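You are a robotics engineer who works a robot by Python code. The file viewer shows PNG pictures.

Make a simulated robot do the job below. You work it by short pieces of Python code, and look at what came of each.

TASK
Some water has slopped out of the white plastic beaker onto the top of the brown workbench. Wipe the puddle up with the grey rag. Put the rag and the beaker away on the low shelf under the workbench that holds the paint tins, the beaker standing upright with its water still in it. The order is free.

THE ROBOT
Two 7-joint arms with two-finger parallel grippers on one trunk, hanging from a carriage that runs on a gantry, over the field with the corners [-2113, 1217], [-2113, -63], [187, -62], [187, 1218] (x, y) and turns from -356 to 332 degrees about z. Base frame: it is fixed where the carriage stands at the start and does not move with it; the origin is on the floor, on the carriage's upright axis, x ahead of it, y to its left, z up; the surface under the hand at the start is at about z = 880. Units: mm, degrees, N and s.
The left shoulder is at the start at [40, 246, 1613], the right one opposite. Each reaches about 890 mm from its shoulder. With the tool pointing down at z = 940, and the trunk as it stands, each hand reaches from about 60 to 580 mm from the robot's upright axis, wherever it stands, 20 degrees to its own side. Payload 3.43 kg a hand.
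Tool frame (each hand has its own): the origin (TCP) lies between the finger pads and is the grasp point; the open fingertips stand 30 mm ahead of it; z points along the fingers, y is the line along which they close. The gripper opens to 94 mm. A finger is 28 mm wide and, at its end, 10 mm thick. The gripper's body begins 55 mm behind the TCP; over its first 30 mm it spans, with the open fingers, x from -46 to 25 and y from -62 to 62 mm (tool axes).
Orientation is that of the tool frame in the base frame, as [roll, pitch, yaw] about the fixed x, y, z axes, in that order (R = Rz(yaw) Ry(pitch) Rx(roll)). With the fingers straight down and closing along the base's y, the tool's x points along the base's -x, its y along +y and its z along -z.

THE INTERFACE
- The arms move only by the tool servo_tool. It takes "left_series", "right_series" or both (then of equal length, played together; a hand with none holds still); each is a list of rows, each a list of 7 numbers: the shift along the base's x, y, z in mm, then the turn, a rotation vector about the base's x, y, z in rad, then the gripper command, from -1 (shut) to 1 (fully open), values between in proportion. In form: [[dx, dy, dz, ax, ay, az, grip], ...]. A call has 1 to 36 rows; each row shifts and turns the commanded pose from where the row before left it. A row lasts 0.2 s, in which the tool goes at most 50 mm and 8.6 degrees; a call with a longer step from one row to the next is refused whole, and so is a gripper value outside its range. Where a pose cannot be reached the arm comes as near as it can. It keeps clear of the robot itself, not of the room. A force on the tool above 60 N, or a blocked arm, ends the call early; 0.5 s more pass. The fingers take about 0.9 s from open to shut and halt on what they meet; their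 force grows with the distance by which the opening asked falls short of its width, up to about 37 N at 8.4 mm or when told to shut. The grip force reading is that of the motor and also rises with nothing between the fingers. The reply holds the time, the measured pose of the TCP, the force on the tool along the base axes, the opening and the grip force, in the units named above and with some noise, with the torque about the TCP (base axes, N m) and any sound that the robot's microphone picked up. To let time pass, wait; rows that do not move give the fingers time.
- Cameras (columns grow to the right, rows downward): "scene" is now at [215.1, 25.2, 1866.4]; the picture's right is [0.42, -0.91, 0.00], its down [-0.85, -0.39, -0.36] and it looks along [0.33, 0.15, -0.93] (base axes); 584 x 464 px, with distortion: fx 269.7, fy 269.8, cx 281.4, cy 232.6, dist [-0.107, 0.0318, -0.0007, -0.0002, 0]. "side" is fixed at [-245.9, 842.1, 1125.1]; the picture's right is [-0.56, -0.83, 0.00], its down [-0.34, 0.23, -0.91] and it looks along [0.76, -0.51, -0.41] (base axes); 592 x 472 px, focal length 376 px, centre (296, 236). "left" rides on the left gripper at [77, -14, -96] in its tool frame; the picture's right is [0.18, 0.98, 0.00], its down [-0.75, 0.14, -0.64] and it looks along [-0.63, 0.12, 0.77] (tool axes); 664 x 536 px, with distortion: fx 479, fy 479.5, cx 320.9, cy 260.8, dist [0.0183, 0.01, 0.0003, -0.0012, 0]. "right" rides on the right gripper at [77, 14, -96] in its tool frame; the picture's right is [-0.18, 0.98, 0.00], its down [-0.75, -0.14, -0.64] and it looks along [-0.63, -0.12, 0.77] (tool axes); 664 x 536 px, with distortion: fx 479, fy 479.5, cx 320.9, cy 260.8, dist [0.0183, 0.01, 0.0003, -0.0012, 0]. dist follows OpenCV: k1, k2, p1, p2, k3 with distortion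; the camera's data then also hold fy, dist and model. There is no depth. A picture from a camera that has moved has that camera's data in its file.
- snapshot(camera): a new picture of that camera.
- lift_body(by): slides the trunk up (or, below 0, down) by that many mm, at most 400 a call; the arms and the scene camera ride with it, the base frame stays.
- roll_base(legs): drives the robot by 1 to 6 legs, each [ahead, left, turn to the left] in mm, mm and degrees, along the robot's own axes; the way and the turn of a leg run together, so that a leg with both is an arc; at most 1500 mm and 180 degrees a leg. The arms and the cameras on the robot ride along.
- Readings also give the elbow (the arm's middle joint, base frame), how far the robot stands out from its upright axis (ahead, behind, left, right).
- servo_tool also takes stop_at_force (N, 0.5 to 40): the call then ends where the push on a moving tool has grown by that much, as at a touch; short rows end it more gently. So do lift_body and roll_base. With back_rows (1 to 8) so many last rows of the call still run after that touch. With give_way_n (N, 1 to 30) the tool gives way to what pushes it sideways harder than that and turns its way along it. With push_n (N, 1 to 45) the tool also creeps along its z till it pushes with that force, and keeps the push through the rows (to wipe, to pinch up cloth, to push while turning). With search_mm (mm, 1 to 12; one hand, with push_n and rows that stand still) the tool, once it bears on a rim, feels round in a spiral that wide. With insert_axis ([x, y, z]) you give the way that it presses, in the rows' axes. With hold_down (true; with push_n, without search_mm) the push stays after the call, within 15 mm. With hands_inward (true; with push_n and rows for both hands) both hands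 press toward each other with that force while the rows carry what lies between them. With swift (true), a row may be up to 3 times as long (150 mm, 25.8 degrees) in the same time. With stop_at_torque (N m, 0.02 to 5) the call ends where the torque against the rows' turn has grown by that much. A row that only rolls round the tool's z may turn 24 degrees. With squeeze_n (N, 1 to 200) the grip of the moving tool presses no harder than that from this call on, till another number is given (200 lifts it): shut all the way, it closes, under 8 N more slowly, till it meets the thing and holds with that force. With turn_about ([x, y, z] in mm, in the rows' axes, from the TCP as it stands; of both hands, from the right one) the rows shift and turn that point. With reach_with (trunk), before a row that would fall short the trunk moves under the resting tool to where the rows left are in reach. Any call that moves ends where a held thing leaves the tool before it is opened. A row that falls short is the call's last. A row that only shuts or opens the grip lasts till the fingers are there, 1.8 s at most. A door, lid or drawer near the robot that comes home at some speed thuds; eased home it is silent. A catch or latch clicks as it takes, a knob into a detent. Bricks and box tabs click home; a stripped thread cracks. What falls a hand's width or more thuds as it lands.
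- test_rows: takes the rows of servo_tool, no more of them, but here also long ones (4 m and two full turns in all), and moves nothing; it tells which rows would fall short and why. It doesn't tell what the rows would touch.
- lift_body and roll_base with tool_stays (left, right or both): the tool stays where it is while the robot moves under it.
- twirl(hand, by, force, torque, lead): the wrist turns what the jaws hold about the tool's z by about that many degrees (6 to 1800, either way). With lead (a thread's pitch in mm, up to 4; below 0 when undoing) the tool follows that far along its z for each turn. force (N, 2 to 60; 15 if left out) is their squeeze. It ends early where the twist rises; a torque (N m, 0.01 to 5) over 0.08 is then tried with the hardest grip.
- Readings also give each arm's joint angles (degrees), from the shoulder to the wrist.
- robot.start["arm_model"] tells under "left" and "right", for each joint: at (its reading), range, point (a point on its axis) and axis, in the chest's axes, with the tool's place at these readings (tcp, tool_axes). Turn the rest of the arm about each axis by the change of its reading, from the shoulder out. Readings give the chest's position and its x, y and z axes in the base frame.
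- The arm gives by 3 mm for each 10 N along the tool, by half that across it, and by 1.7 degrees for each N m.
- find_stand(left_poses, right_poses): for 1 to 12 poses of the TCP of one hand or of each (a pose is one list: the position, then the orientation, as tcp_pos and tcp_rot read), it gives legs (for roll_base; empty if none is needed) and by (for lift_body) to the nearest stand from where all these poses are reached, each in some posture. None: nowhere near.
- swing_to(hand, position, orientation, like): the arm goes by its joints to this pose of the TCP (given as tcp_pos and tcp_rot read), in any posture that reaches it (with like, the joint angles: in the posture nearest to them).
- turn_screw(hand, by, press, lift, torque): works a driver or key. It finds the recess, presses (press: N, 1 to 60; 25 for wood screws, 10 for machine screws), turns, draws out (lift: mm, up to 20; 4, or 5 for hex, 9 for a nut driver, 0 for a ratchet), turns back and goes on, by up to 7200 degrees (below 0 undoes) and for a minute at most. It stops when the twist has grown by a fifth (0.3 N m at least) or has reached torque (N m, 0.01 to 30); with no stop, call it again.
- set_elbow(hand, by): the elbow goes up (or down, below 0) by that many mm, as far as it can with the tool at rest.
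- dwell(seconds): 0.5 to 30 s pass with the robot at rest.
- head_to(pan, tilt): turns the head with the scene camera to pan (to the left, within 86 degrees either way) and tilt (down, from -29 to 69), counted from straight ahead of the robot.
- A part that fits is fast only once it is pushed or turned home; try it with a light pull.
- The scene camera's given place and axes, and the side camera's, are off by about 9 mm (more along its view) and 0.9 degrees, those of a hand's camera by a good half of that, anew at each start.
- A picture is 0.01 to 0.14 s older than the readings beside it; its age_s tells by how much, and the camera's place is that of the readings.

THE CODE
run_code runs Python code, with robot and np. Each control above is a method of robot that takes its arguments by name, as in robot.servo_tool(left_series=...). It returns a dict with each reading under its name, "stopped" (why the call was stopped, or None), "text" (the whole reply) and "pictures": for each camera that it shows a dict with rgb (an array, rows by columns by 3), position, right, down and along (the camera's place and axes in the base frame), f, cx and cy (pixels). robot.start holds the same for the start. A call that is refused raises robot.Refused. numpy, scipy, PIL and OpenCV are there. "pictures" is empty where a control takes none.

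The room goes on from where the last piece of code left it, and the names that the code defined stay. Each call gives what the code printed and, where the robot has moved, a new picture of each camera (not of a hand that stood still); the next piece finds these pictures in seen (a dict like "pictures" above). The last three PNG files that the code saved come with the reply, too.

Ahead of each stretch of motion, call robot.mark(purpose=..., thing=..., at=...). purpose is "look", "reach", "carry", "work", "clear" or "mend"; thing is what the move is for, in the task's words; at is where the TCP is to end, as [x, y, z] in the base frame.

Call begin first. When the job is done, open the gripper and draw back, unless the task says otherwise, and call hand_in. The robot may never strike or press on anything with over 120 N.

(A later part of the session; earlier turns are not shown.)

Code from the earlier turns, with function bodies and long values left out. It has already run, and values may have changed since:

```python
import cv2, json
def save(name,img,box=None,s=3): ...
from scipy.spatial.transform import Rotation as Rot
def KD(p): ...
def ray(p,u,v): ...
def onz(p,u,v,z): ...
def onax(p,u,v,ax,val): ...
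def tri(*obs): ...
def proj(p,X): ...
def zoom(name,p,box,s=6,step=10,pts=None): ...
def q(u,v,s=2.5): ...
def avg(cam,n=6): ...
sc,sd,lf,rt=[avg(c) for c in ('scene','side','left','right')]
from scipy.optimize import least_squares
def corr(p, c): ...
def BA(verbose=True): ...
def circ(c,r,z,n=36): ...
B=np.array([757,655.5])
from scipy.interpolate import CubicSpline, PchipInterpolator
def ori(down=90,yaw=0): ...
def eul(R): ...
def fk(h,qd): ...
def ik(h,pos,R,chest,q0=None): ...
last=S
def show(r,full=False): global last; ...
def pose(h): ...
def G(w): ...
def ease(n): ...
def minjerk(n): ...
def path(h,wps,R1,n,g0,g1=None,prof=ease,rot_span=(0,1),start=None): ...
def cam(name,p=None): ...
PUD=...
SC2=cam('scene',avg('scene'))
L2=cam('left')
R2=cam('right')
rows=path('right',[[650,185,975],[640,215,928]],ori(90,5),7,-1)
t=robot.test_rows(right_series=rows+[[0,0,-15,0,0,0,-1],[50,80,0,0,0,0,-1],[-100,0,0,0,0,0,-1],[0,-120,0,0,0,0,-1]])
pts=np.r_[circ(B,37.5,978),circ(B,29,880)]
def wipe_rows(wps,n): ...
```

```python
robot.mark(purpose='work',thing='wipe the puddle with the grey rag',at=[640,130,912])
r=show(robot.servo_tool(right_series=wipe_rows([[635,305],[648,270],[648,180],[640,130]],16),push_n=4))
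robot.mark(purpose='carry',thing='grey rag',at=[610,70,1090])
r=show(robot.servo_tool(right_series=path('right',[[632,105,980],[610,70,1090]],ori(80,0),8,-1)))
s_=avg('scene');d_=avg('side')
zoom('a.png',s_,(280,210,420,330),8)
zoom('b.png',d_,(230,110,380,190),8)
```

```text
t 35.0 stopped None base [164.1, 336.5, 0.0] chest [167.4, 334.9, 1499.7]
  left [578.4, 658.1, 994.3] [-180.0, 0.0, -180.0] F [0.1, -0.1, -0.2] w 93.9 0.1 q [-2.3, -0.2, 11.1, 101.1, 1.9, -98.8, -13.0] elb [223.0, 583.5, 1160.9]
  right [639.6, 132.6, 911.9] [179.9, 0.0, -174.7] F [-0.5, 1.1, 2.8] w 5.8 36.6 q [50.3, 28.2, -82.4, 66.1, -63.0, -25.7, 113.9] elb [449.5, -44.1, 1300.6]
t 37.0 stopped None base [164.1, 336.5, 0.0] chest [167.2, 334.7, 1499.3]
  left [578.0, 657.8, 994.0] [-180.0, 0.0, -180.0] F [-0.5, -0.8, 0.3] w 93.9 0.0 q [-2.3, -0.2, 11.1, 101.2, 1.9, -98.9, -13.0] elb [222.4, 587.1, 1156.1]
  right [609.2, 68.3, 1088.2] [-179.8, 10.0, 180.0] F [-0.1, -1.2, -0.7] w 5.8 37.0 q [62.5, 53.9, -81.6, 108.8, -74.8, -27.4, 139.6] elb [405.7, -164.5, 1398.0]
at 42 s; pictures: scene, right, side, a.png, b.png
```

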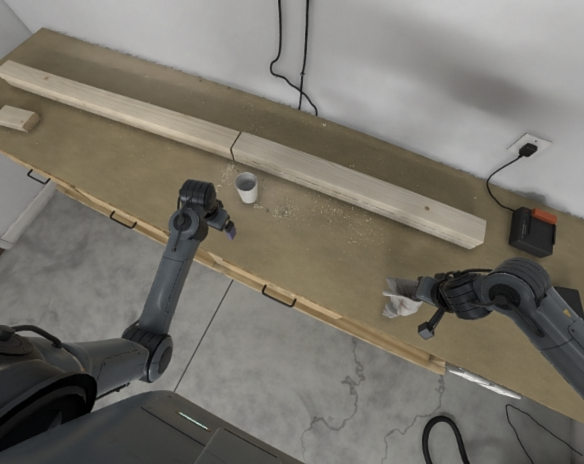

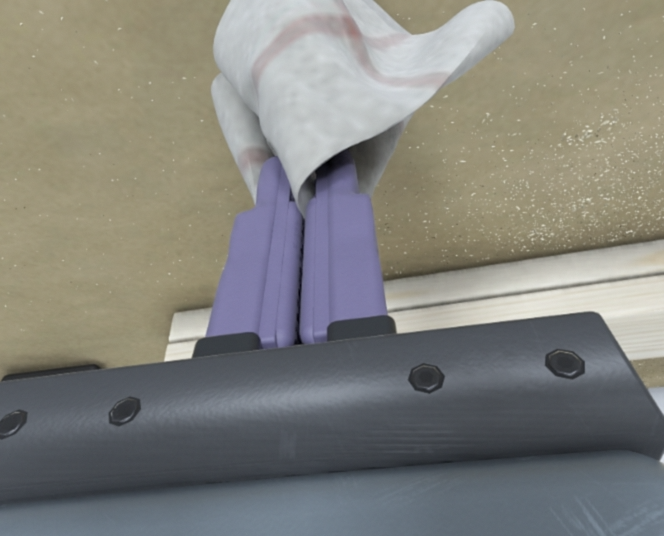

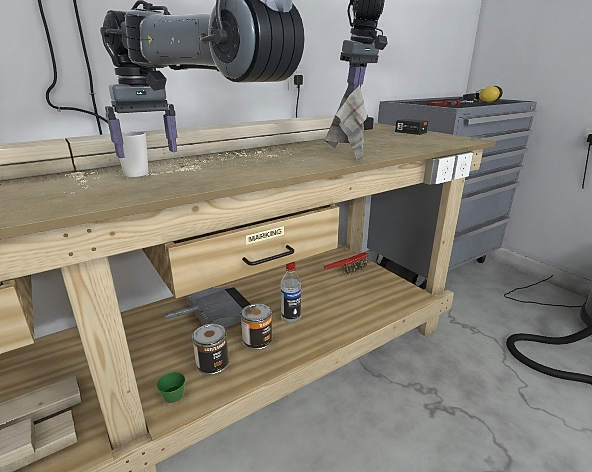

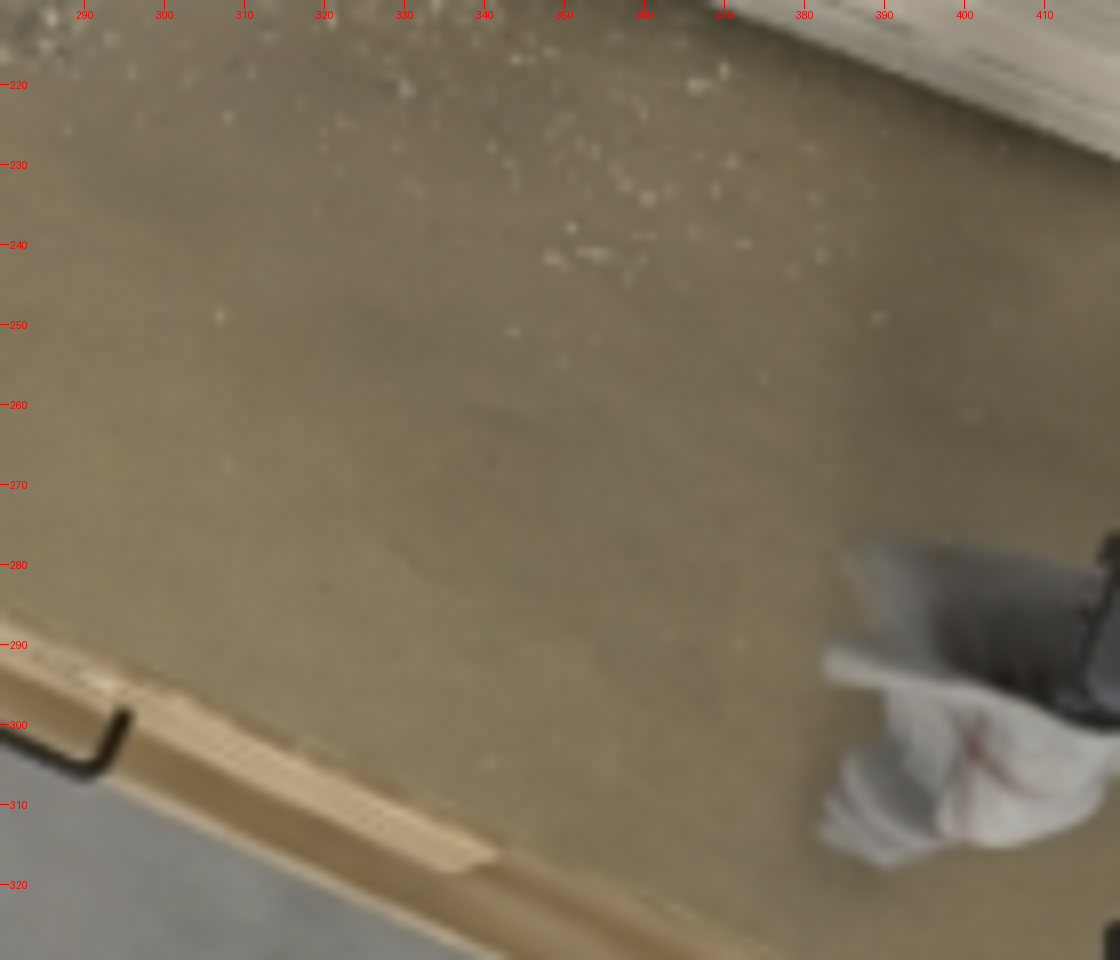

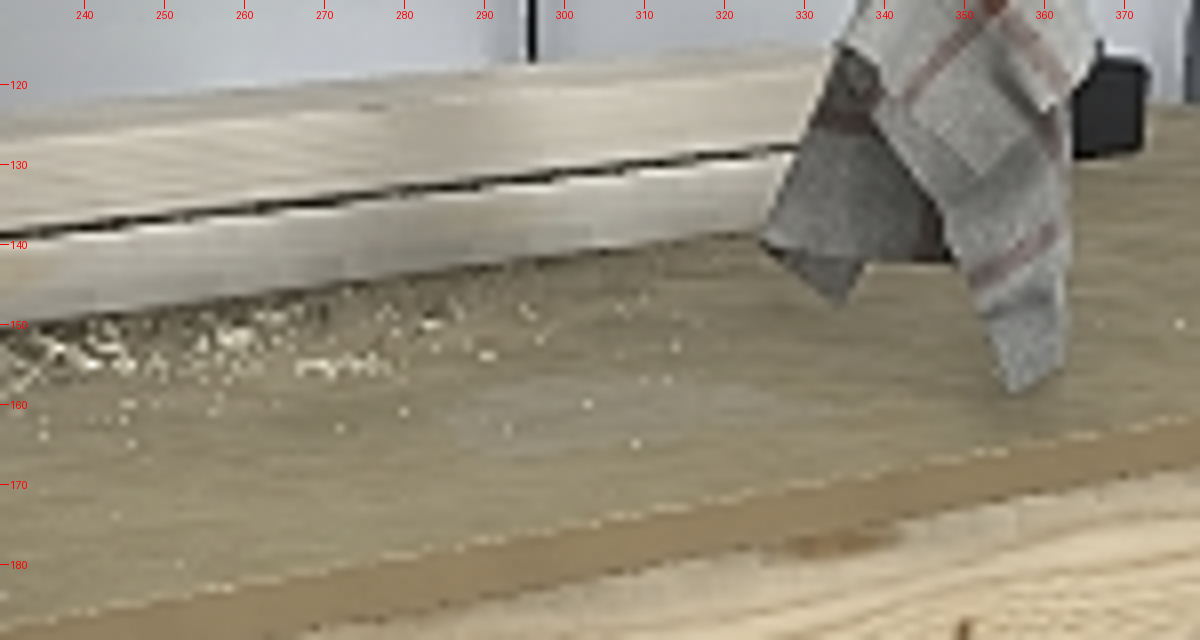

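```python
def chrom(p):
    a=cv2.GaussianBlur(p['rgb'].astype(np.float32),(0,0),.6); return a[...,2]/a[...,0]
def wetmap(p,name):
    c=chrom(p);c0=chrom(sd)
    ref=np.median(c[160:172,235:275]);ref0=np.median(c0[160:172,235:275]);full=np.median(c0[160:164,293:309])
    m=(c/ref-1)/(full/ref0-1)
    print(name,'ref',ref,ref0,full,'mean in puddle',m[159:165,290:312].mean(),'smear',m[157:162,316:330].mean())
    im=cv2.applyColorMap(np.clip((m+.1)/.6*255,0,255).astype(np.uint8),cv2.COLORMAP_TURBO)[...,::-1]
    zoom(name,{'rgb':im.copy()},(230,130,380,190),8)
wetmap(d_,'a.png')
d2=avg('side',10);wetmap(d2,'b.png')
r_=avg('right',4)
zoom('c.png',r_,(400,0,664,200),5,20,pts=proj(cam('right',r_),PUD))
```

```text
a.png ref 0.76208746 0.7608154 0.97953 mean in puddle 0.24291897 smear 0.15309177
b.png ref 0.76206756 0.7608154 0.97953 mean in puddle 0.17971261 smear 0.11367688
at 44 s; pictures: a.png, b.png, c.png
```

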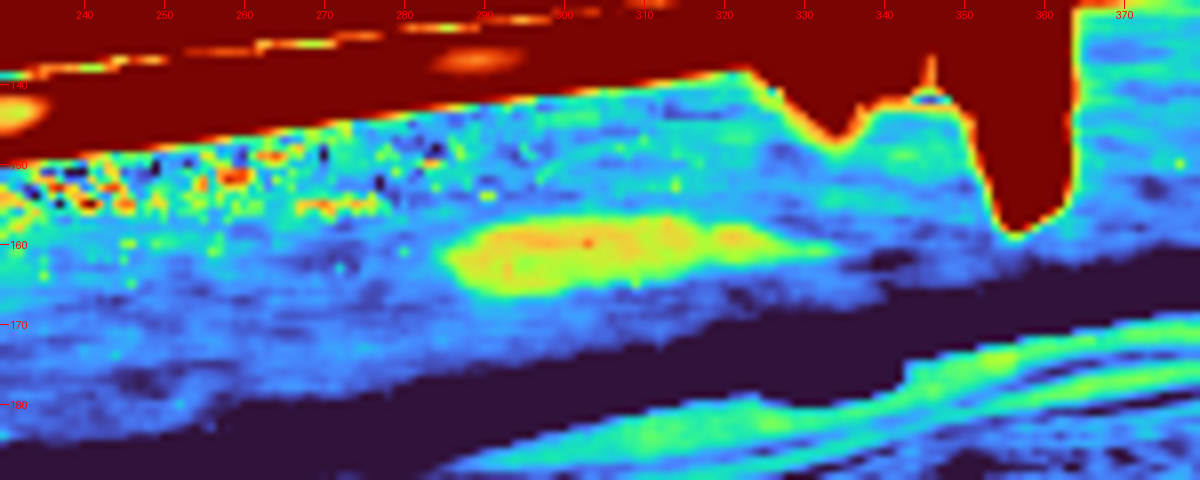

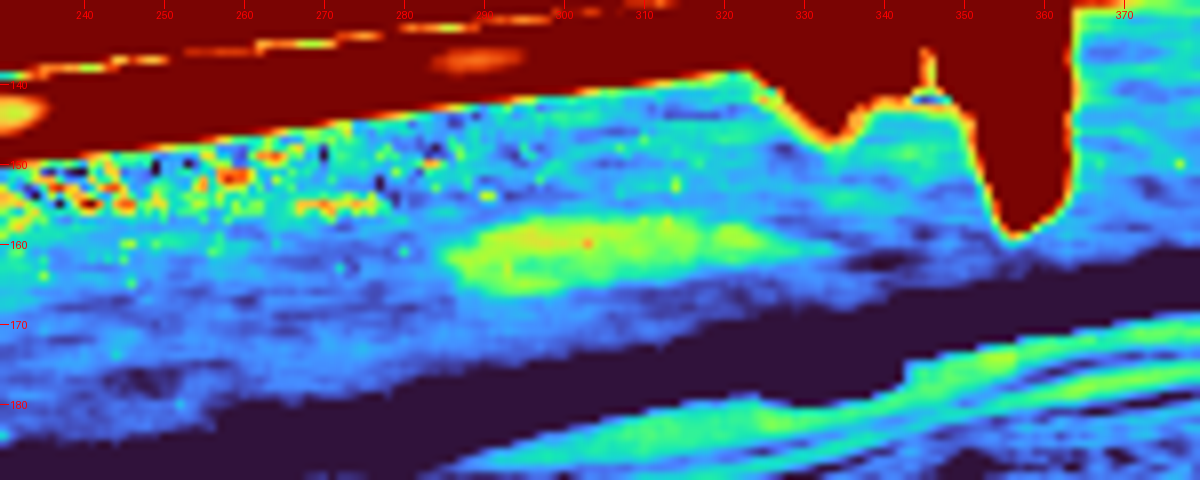

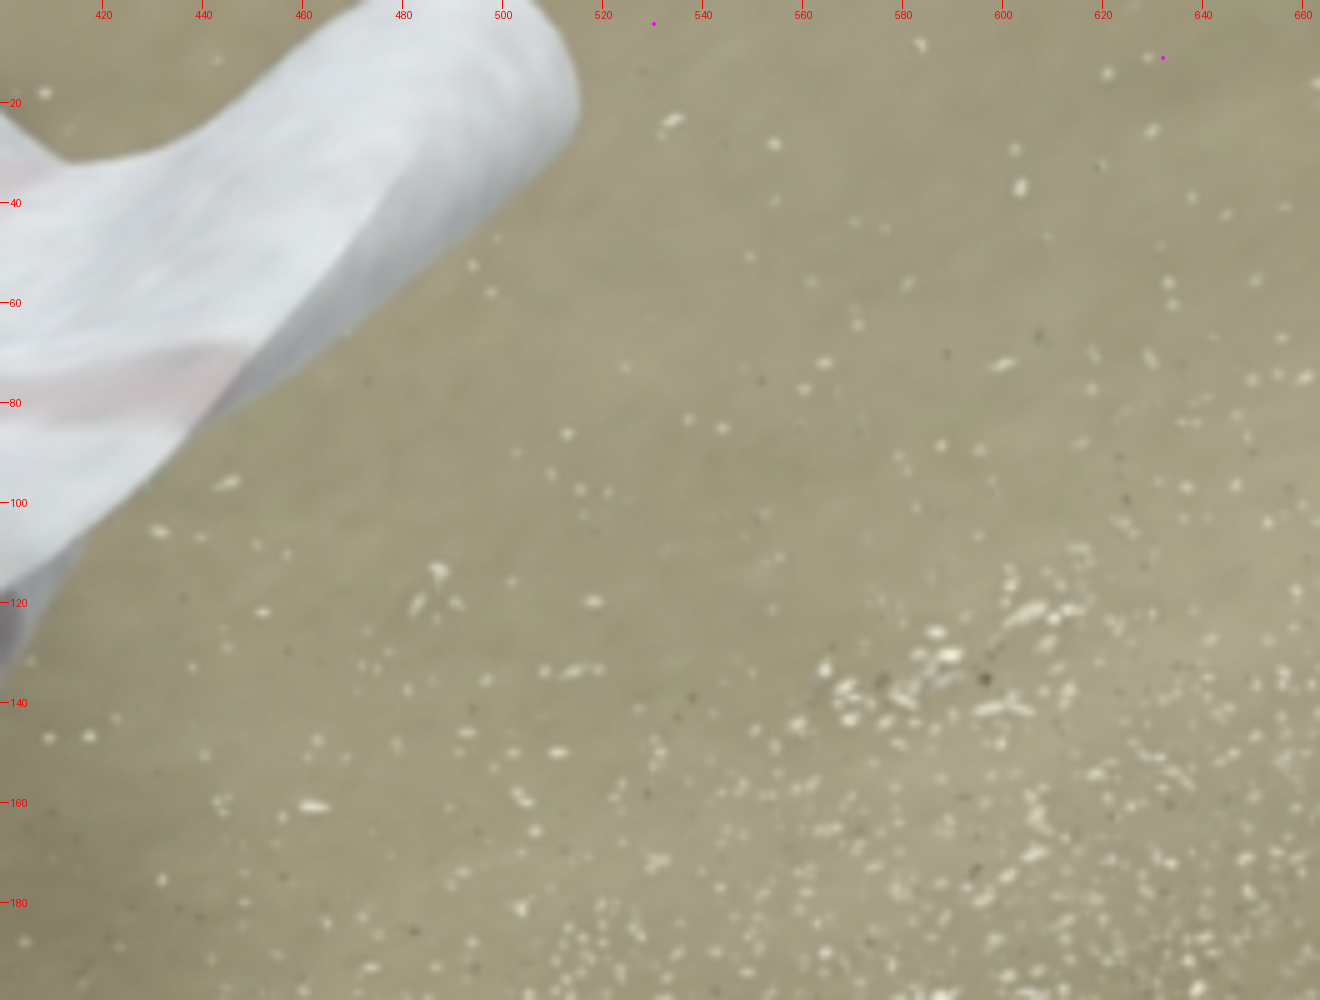

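```python
robot.mark(purpose='reach',thing='white plastic beaker',at=[757,654,951])
rows=path('left',[[635,655,995],[690,654,985]],ori(38,0),11,1)
t=robot.test_rows(left_series=rows+[[67,0,-34,0,0,0,1],[0,0,50,0,0,0,1],[-200,0,0,0,0,0,1]]);print(t['text'])
if 'every row' in t['text']:
    r=show(robot.servo_tool(left_series=rows))
    L3=cam('left',avg('left',3))
    pts=np.r_[circ(B,37.5,978,72),circ(B,29,880,72)]
    zoom('a.png',L3,(0,0,664,536),2,50,pts=proj(L3,pts))
```

```text
every row is in reach
t 46.1 stopped None base [164.1, 336.5, 0.0] chest [167.2, 334.8, 1500.0]
  left [689.7, 652.8, 985.0] [179.7, 51.9, 179.9] F [-0.3, -0.9, 1.1] w 93.9 0.1 q [-5.3, -8.8, 22.5, 93.3, -17.4, -35.6, -9.4] elb [204.7, 543.4, 1161.3]
  right [609.5, 68.6, 1088.5] [-179.9, 10.0, 180.0] F [-0.1, 0.5, -0.8] w 5.8 37.0 q [62.4, 53.9, -81.6, 108.7, -74.6, -27.4, 139.5] elb [406.8, -168.8, 1400.4]
at 48 s; pictures: scene, left, side, a.png
```

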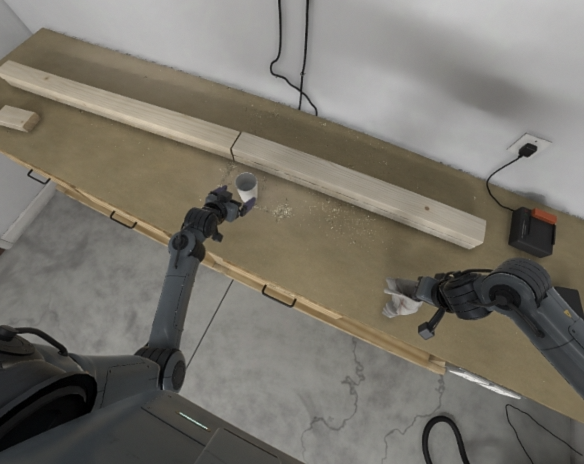

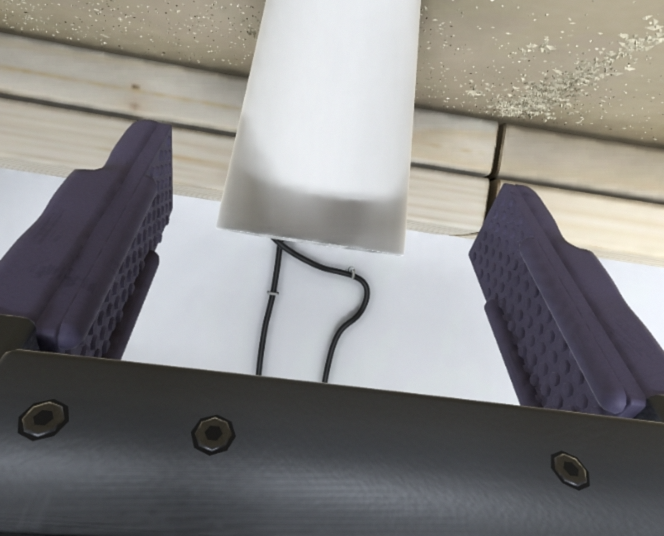

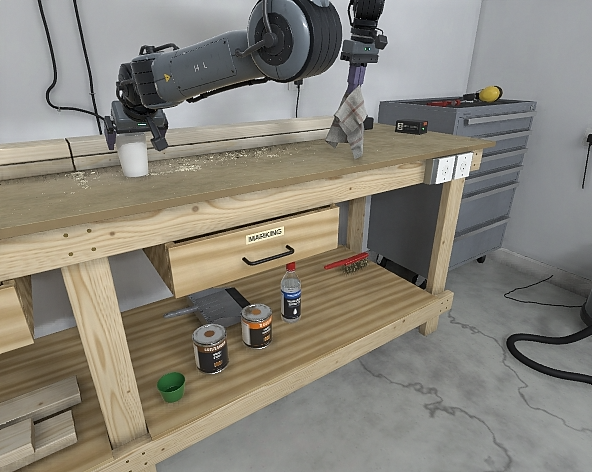

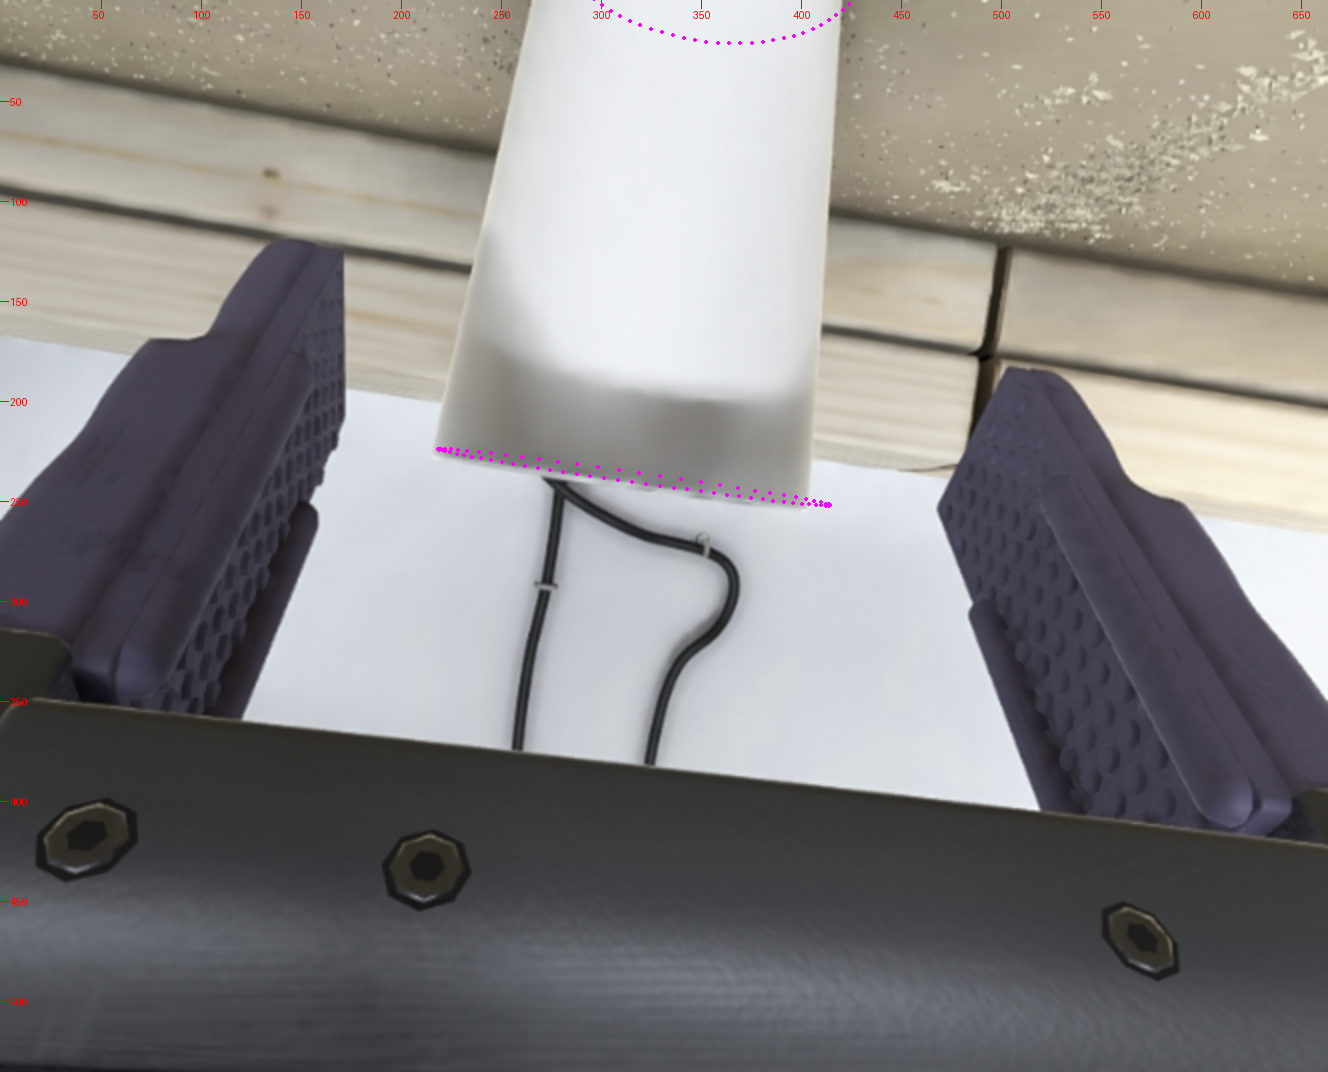

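```python
r=show(robot.servo_tool(left_series=path('left',[[756.5,653,951]],ori(38,0),8,1)))
if not r['stopped']:
    r=show(robot.servo_tool(left_series=[[0,0,0,0,0,0,-1]]*3,squeeze_n=13),True)
```

```text
t 53.8 stopped None base [164.1, 336.5, 0.0] chest [167.2, 334.8, 1500.0]
  left [756.9, 653.8, 949.8] [-179.5, 52.1, -179.6] F [0.2, 0.4, -0.7] w 93.9 0.1 q [6.1, -5.1, 20.9, 74.8, -13.2, -29.1, -11.5] elb [270.7, 563.4, 1165.5]
  right [609.5, 68.6, 1088.5] [-179.9, 10.0, 180.0] F [-0.3, 0.7, 0.4] w 5.8 37.1 q [62.4, 53.9, -81.6, 108.7, -74.6, -27.4, 139.5] elb [406.8, -168.8, 1400.4]
time_s: 56.5
left_tcp_pos: [756.8, 654.1, 949.8]
left_tcp_rot: [-179.5, 52.1, -179.6]
left_wrist_force: [-0.2, -0.5, 0.0]
left_mean force: [-0.15, -0.09, 0.05]
left_ft_torque: [0.02, -0.02, 0.0]
left_gripper_width: 74.5
left_grasp_force: 10.1
left_joint angles: [6.1, -5.1, 20.9, 74.8, -13.2, -29.1, -11.5]
left_elbow: [270.7, 563.4, 1165.5]
right_tcp_pos: [609.5, 68.6, 1088.5]
right_tcp_rot: [-179.9, 10.0, 180.0]
right_wrist_force: [0.1, 0.8, -0.1]
right_mean force: [0.03, -0.07, -0.21]
right_ft_torque: [-0.03, 0.06, -0.03]
right_gripper_width: 5.7
right_grasp_force: 36.4
right_joint angles: [62.4, 53.9, -81.6, 108.7, -74.6, -27.4, 139.5]
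right_elbow: [406.8, -168.8, 1400.4]
left joints allow a turn about the tool's z of: [290.0, -20.0]
trunk travel left (down, up): [-651.0, 130.0]
robot x, y, heading: [164.1, 336.5, 0.0]
stands out: [622.0, 94.0, 372.0, 575.0]
chest position: [167.2, 334.8, 1500.0]
chest axes: [[1.0, 0.0, 0.0], [0.0, 1.0, 0.0], [0.0, 0.0, 1.0]]
head pan, tilt: [24.7, 68.8]
at 57 s; pictures: scene, left, side
```

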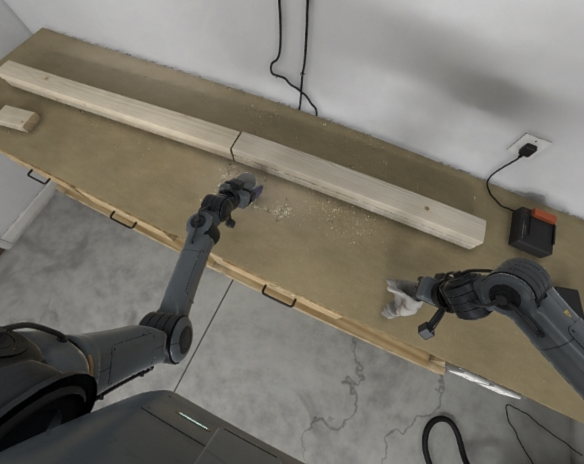

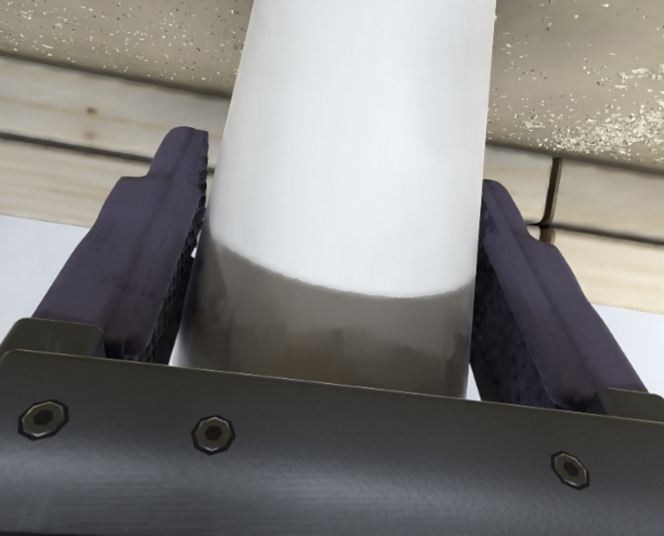

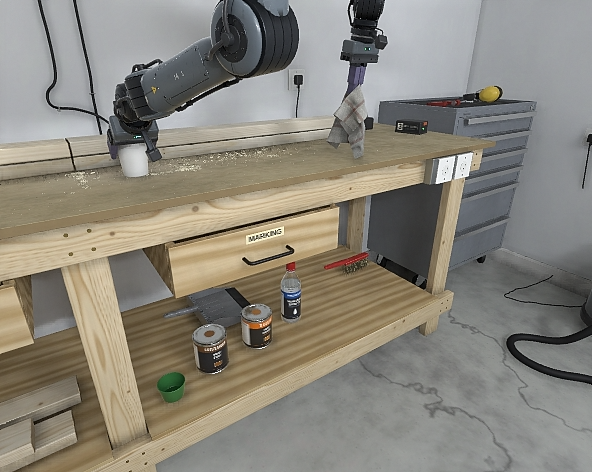

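```python
d3=avg('side',6);wetmap(d3,'a.png')
Lg=seen['left']
robot.mark(purpose='carry',thing='white plastic beaker',at=[650,60,307])
rows=path('left',[[752,653,985],[700,635,1005],[524,560,1008]],ori(38,-5),18,-1,prof=minjerk,rot_span=(.15,1))
t=robot.test_rows(left_series=rows);print(t['text'])
if 'every row' in t['text']:
    r=show(robot.servo_tool(left_series=rows+[[0,0,0,0,0,0,-1]]*3));print(r.get('left_mean force'))
print(ik('right',np.array([490,110,1105.]),ori(50,0),np.array(r['chest position']),q0=[-10,10,0,120,0,-60,0]))
```

```text
a.png ref 0.7610843 0.7608154 0.97953 mean in puddle -0.010198289 smear -0.026906397
every row is in reach
t 68.6 stopped None base [164.1, 336.5, 0.0] chest [167.2, 334.8, 1499.7]
  left [524.2, 560.4, 1008.5] [179.8, 51.8, 174.4] F [0.7, 0.5, -0.8] w 74.5 10.4 q [-37.5, -8.6, 5.9, 119.0, -11.4, -29.9, -6.4] elb [25.8, 534.4, 1214.4]
  right [609.4, 68.6, 1088.5] [-179.9, 10.0, 180.0] F [-0.8, 0.0, -0.6] w 5.8 37.1 q [62.5, 53.9, -81.5, 108.8, -74.7, -27.4, 139.5] elb [406.8, -168.8, 1400.4]
[0.17, 0.25, -1.28]
(array([-40.2,   4.6, -11. , 140.2,  19.6, -58.7, -10.5]), 0.0, array([  12.6,   67.5, 1221.4]), array([ 367.9,  110. , 1250.6]))
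at 69 s; pictures: scene, left, side, a.png
```

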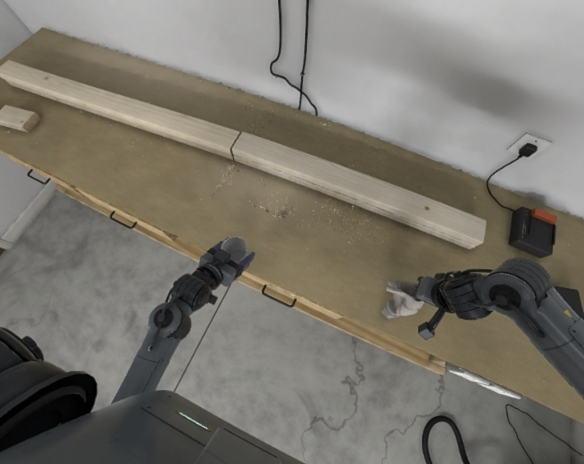

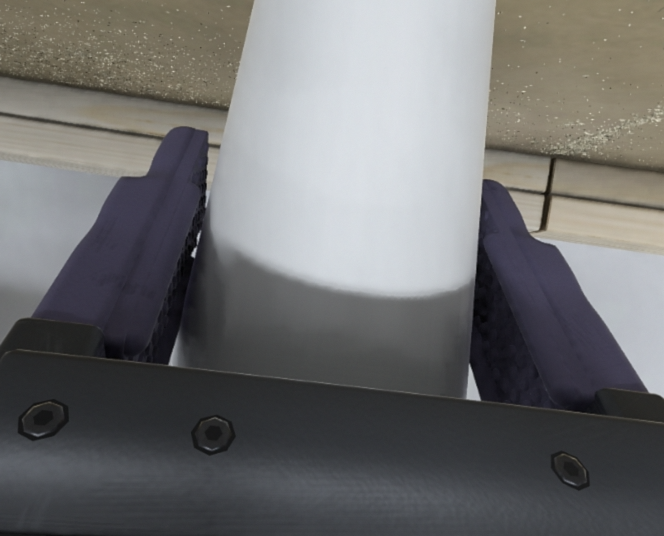

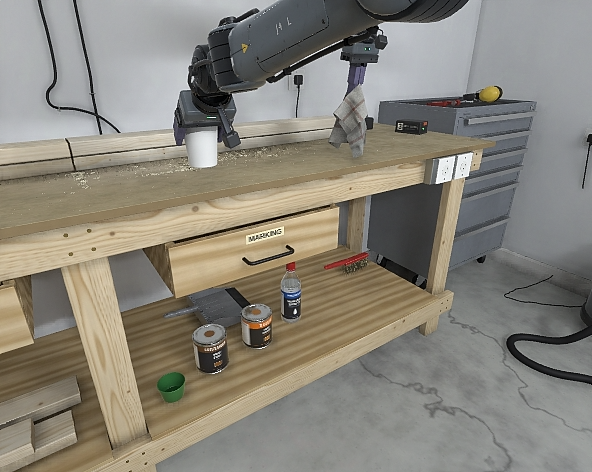

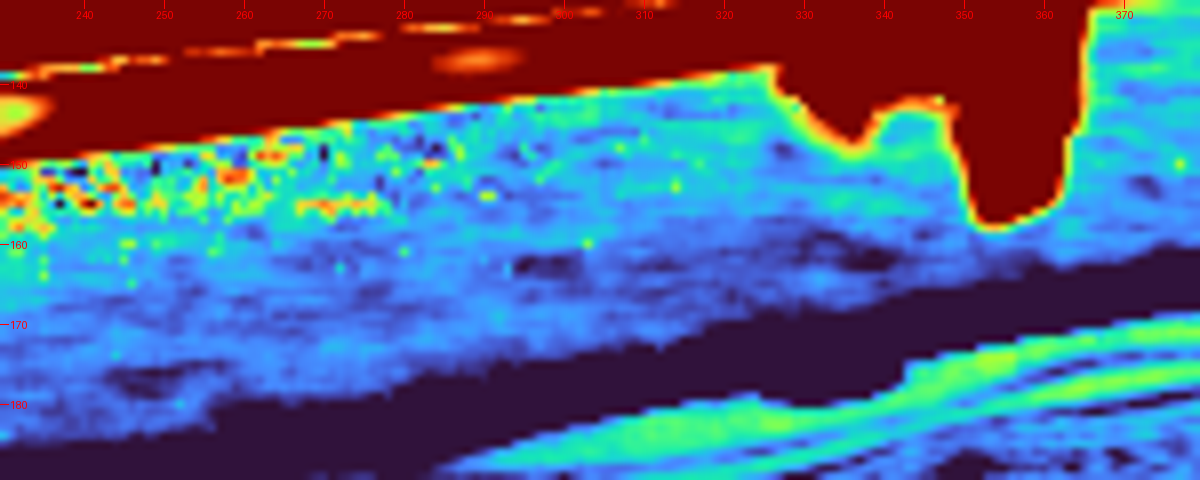

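```python
tp=np.array([490,100,1075.]);tR=ori(52,0)
qq=ik('right',tp,tR,np.array(last['chest position']),q0=[-20,12,-10,120,0,-60,0]);print(qq)
qa=np.array(last['right_joint angles'])
for s in np.linspace(0,1,6): print(fk('right',qa+(qq[0]-qa)*s)[0]+last['chest position'])
robot.mark(purpose='carry',thing='grey rag',at=[720,-210,300])
try:
    r=show(robot.swing_to(hand='right',position=tp.tolist(),orientation=eul(tR).tolist(),like=qq[0].tolist()))
except robot.Refused as e: print('refused',e)
```

```text
(array([-39.7,   9.3,  -8.3, 135.9,  11.5, -57.6,   1.2]), 0.0, array([  17.1,   38. , 1222.1]), array([ 373. ,  100. , 1224.7]))
[ 610.9   68.1 1090.4]
[ 583.1  235.9 1079.7]
[ 564.9  336.  1119.9]
[ 574.7  336.1 1154.1]
[ 570.9  243.5 1134.1]
[ 490.  100. 1075.]
refused it found no way there; nothing moved
at 70 s; pictures: scene, side
```

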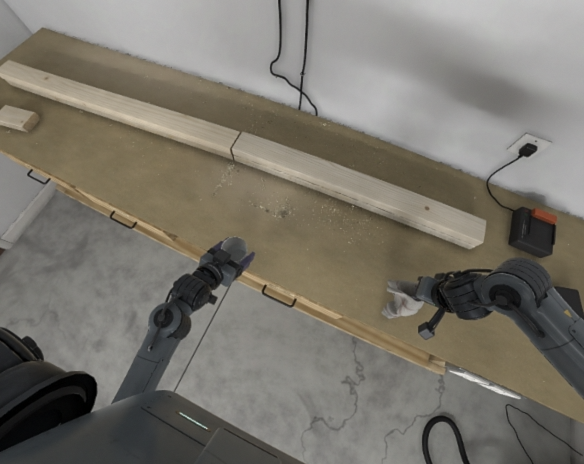

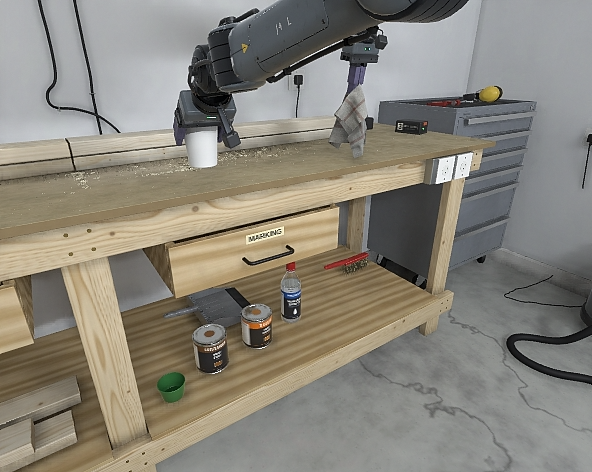

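```python
def ik_e(h,pos,R,chest,q0,ez):
    def r(qd):
        p,Rm,pts=fk(h,qd)
        return np.r_[p+chest-pos,300*(Rot.from_matrix(Rm)*R.inv()).as_rotvec(),.5*(pts[3][2]+chest[2]-ez),0.005*(qd-q0)]
    s=least_squares(r,q0);return s.x,round(float(np.linalg.norm(s.fun[:6])),1),fk(h,s.x)[2][3]+chest
ch=np.array(last['chest position'])
for p,R in [pose('right'),(np.array([560,90,1085.]),ori(55,0)),(tp,tR)]:
    qd=qa.copy();print(p)
    for ez in (1440,1400,1370,1340,1310,1280,1250,1225,1200):
        qd,e,el=ik_e('right',p,R,ch,qd,ez);print('  ',ez,qd,e,el)
rows=path('right',[tp],tR,10,-1)
print(robot.test_rows(right_series=rows)['text'])
```

```text
[ 609.4   68.6 1088.5]
   1440 [ 76.1  53.5 -99.9 110.  -66.6 -23.  142.9] 0.0 [ 425.4 -165.5 1440. ]
   1400 [ 62.6  53.9 -82.  108.9 -74.4 -27.5 139.6] 0.0 [ 408.8 -166.7 1400. ]
   1370 [ 52.8  52.5 -68.8 108.  -80.3 -31.2 137.5] 0.0 [ 396.8 -162.4 1370. ]
   1340 [ 44.   49.8 -56.4 107.  -86.5 -35.2 135.5] 0.0 [ 385.5 -153.2 1340. ]
   1310 [ 36.5  45.7 -44.7 105.8 -93.1 -39.7 133.9] 0.0 [ 374.9 -138.6 1310. ]
   1280 [  30.3   40.3  -33.9  104.4 -100.6  -44.9  132.8] 0.0 [ 365.7 -117.2 1280. ]
   1250 [  25.6   33.   -23.1  102.5 -110.1  -51.3  132.7] 0.0 [ 358.8  -85.8 1250. ]
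   1225 [  23.1   24.4  -13.2  100.  -122.5  -58.4  135.2] 0.0 [ 357.3  -44.6 1225. ]
   1200 [  24.3    7.2    0.6   93.9 -159.2  -70.6  157.9] 1.0 [ 374.    45.6 1206.3]
[ 560.   90. 1085.]
   1440 [  76.    61.7 -120.   129.1  -26.5  -57.9  127. ] 0.0 [ 382.3 -197.  1440. ]
   1400 [ 54.5  65.8 -95.6 129.  -29.2 -59.3 118. ] 0.0 [ 341.8 -207.5 1400. ]
   1370 [ 35.9  65.9 -74.9 129.  -30.7 -60.4 111. ] 0.0 [ 311.2 -208.2 1370. ]
   1340 [ 18.9  63.4 -55.8 128.9 -31.9 -61.5 103.7] 0.0 [ 280.3 -202.8 1340. ]
   1310 [  5.3  58.8 -40.3 128.9 -32.6 -62.8  95.6] 0.0 [ 248.9 -190.7 1310. ]
   1280 [ -4.7  52.5 -28.3 128.9 -32.5 -64.1  86.3] 0.0 [ 216.8 -171.  1280. ]
   1250 [-12.2  44.4 -18.8 128.9 -31.3 -65.5  75.1] 0.0 [ 183.7 -141.3 1250. ]
   1225 [-17.1  36.  -12.1 129.  -28.5 -66.9  62.9] 0.0 [ 154.8 -105.2 1225. ]
   1200 [-21.3  24.5  -6.2 129.2 -22.1 -68.4  44.7] 0.0 [ 123.6  -49.  1200. ]
[ 490.  100. 1075.]
   1440 [  81.6   52.5 -154.8  135.4   37.2  -68.1   89.2] 0.0 [ 417.4 -172.2 1440. ]
   1400 [  63.1   62.3 -134.   135.3   38.8  -66.2   73.1] 0.0 [ 355.3 -201.  1400. ]
   1370 [  40.8   66.5 -109.6  135.3   38.   -64.8   62.7] 0.0 [ 305.1 -210.3 1370. ]
   1340 [ 14.1  66.  -80.6 135.4  36.1 -63.5  52.9] 0.0 [ 252.6 -208.4 1340. ]
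   1310 [ -8.1  60.6 -55.8 135.5  33.2 -62.1  43.3] 0.0 [ 197.9 -193.7 1310. ]
   1280 [-22.9  51.  -37.9 135.6  29.2 -60.7  33.3] 0.0 [ 141.2 -162.7 1280. ]
   1250 [-32.6  37.1 -24.1 135.7  23.4 -59.3  21.5] 0.0 [  81.5 -105.3 1250. ]
   1225 [-38.8  15.7 -11.3 135.8  14.3 -57.9   5.7] 0.0 [  25.7    2.7 1225. ]
   1200 [-39.3   3.9  -6.4 135.6  10.5 -58.2  -3.7] 3.7 [  17.    68.8 1218.3]
every row is in reach
at 74 s; pictures: scene, side
```

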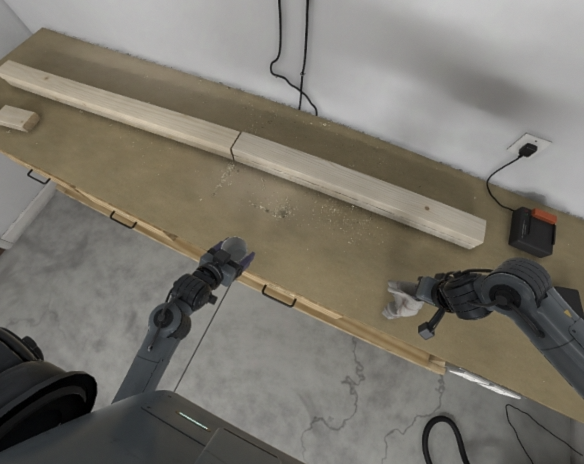

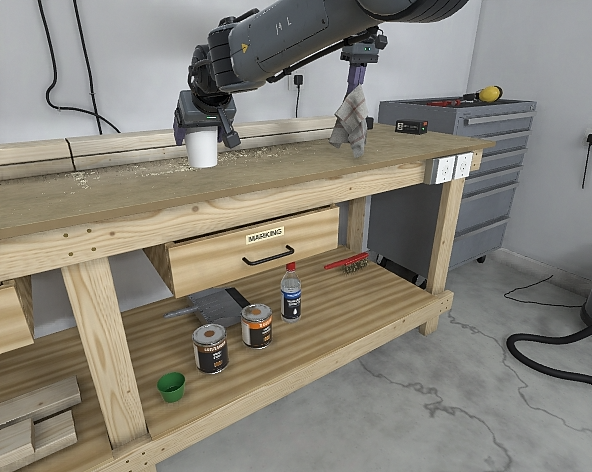

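```python
robot.mark(purpose='carry',thing='grey rag',at=[720,-210,300])
r=show(robot.servo_tool(right_series=path('right',[[550,85,1092],[490,100,1078]],tR,12,-1)))
if not r['stopped'] and r['right_elbow'][2]>1275:
    r=show(robot.set_elbow(hand='right',by=float(1240-r['right_elbow'][2])))
if not r['stopped']:
    robot.mark(purpose='carry',thing='white plastic beaker and grey rag',at=[650,60,307])
    r=show(robot.roll_base(legs=[[-104,-390,0]]),True)
```

```text
t 78.0 stopped None base [164.1, 336.5, 0.0] chest [167.2, 334.9, 1499.7]
  left [524.3, 560.7, 1008.5] [179.8, 51.8, 174.4] F [0.0, 0.1, -0.8] w 74.5 10.7 q [-37.5, -8.6, 5.9, 119.0, -11.4, -29.9, -6.4] elb [25.8, 534.4, 1214.4]
  right [490.4, 100.3, 1077.3] [-179.9, 37.7, 180.0] F [-0.7, 0.1, -0.2] w 5.8 37.5 q [44.8, 66.9, -112.7, 136.0, 35.3, -65.7, 66.2] elb [309.5, -212.8, 1375.7]
t 81.3 stopped None base [164.2, 336.5, 0.0] chest [167.3, 334.6, 1499.2]
  left [524.4, 560.1, 1008.5] [179.8, 51.8, 174.4] F [0.1, -0.8, -2.6] w 74.5 10.1 q [-37.5, -8.6, 5.9, 119.1, -11.4, -30.0, -6.4] elb [25.8, 534.4, 1214.4]
  right [490.8, 98.8, 1078.5] [179.9, 38.1, 179.8] F [-0.9, 0.4, 0.0] w 5.7 37.7 q [-32.9, 36.5, -23.1, 136.2, 22.7, -59.7, 21.5] elb [78.5, -104.8, 1245.2]
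time_s: 84.4
left_tcp_pos: [419.6, 168.0, 1008.0]
left_tcp_rot: [179.8, 51.8, 174.4]
left_wrist_force: [-0.3, -0.1, -1.4]
left_ft_torque: [0.04, 0.0, 0.0]
left_gripper_width: 74.5
left_grasp_force: 10.5
left_joint angles: [-37.5, -8.6, 5.9, 119.1, -11.4, -30.0, -6.4]
left_elbow: [-75.7, 140.0, 1213.5]
right_tcp_pos: [385.9, -294.5, 1077.1]
right_tcp_rot: [179.9, 38.2, 179.9]
right_wrist_force: [-0.5, 0.4, 0.1]
right_ft_torque: [0.0, -0.01, -0.01]
right_gripper_width: 5.8
right_grasp_force: 37.4
right_joint angles: [-32.8, 36.6, -23.3, 136.2, 22.8, -59.7, 21.5]
right_elbow: [-23.6, -498.6, 1246.6]
trunk travel left (down, up): [-651.0, 130.0]
robot x, y, heading: [61.9, -57.2, 0.0]
stands out: [394.0, 211.0, 311.0, 517.0]
chest position: [62.4, -59.4, 1498.0]
chest axes: [[1.0, 0.0, -0.0001], [0.0, 1.0, -0.0002], [0.0001, 0.0002, 1.0]]
head pan, tilt: [24.7, 68.8]
at 85 s; pictures: scene, right, left, side
```

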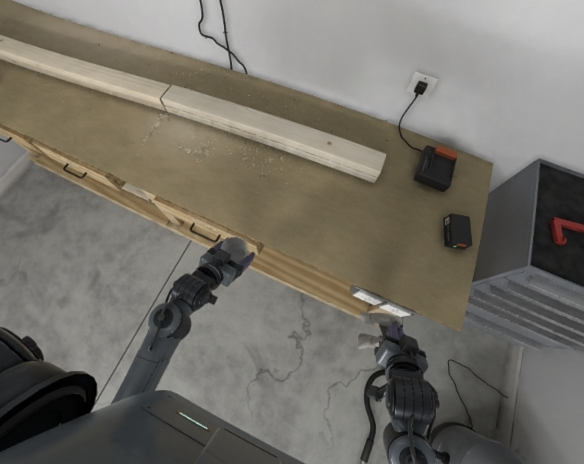

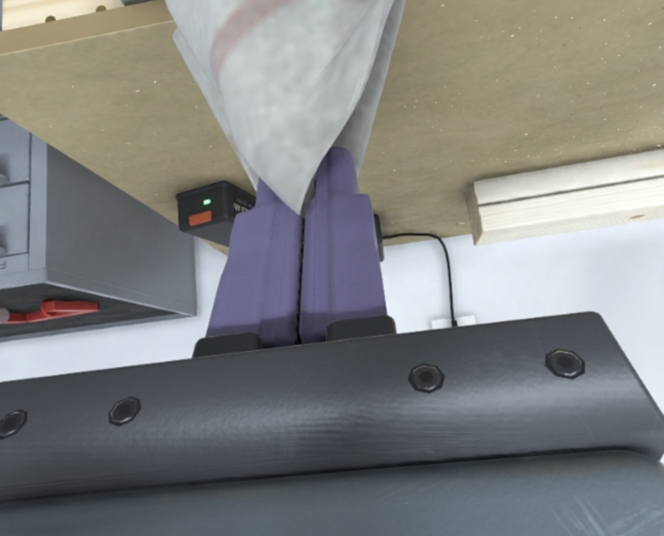

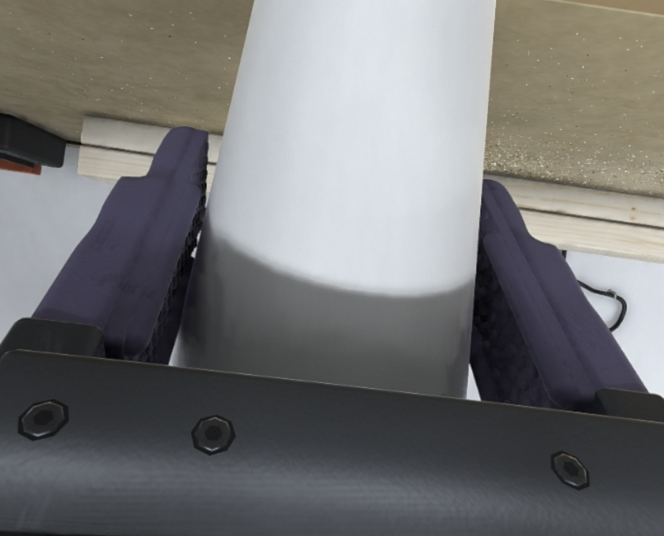

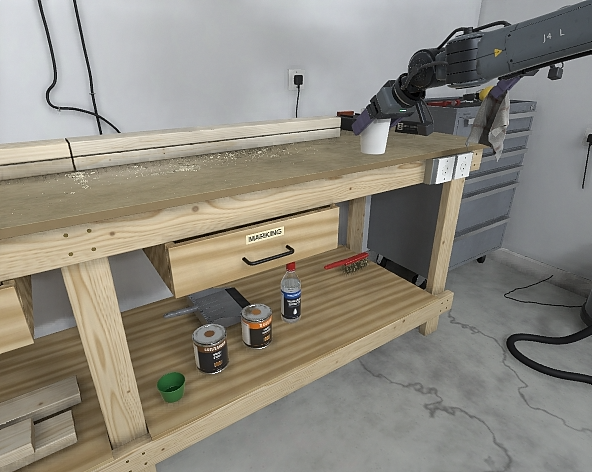

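```python
robot.mark(purpose='carry',thing='white plastic beaker and grey rag',at=[650,60,307])
r=show(robot.lift_body(by=-400))
if not r['stopped']: r=show(robot.lift_body(by=-235),True)
```

```text
t 90.7 stopped None base [61.8, -57.6, 0.0] chest [62.8, -59.3, 1098.2]
  left [420.2, 167.0, 609.5] [179.8, 51.8, 174.4] F [0.6, 0.3, -0.9] w 74.5 10.3 q [-37.6, -8.6, 5.9, 119.3, -11.5, -30.1, -6.4] elb [-75.3, 139.0, 812.5]
  right [387.7, -293.9, 678.2] [179.9, 38.2, 179.9] F [-0.3, 0.8, -0.5] w 5.8 37.2 q [-32.7, 36.6, -23.3, 136.4, 22.9, -60.0, 21.3] elb [-22.3, -496.5, 844.8]
time_s: 94.3
left_tcp_pos: [419.8, 165.8, 374.2]
left_tcp_rot: [179.8, 51.8, 174.4]
left_wrist_force: [0.9, 0.6, -1.3]
left_ft_torque: [0.0, -0.03, -0.02]
left_gripper_width: 74.5
left_grasp_force: 10.5
left_joint angles: [-37.5, -8.6, 5.9, 119.1, -11.4, -30.1, -6.4]
left_elbow: [-76.5, 138.6, 577.6]
right_tcp_pos: [386.0, -294.0, 442.3]
right_tcp_rot: [179.7, 38.1, 179.8]
right_wrist_force: [1.2, -0.5, -0.9]
right_ft_torque: [-0.03, -0.05, 0.02]
right_gripper_width: 5.8
right_grasp_force: 36.7
right_joint angles: [-32.9, 36.6, -23.1, 136.4, 22.6, -59.9, 21.6]
right_elbow: [-25.5, -496.5, 612.6]
trunk travel left (down, up): [-16.0, 765.0]
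robot x, y, heading: [61.8, -57.6, 0.0]
stands out: [394.0, 211.0, 311.0, 517.0]
chest position: [62.4, -57.9, 862.8]
chest axes: [[1.0, 0.0, 0.0], [0.0, 1.0, 0.0], [0.0, 0.0, 1.0]]
head pan, tilt: [24.7, 68.8]
at 95 s; pictures: scene, right, left, side
```

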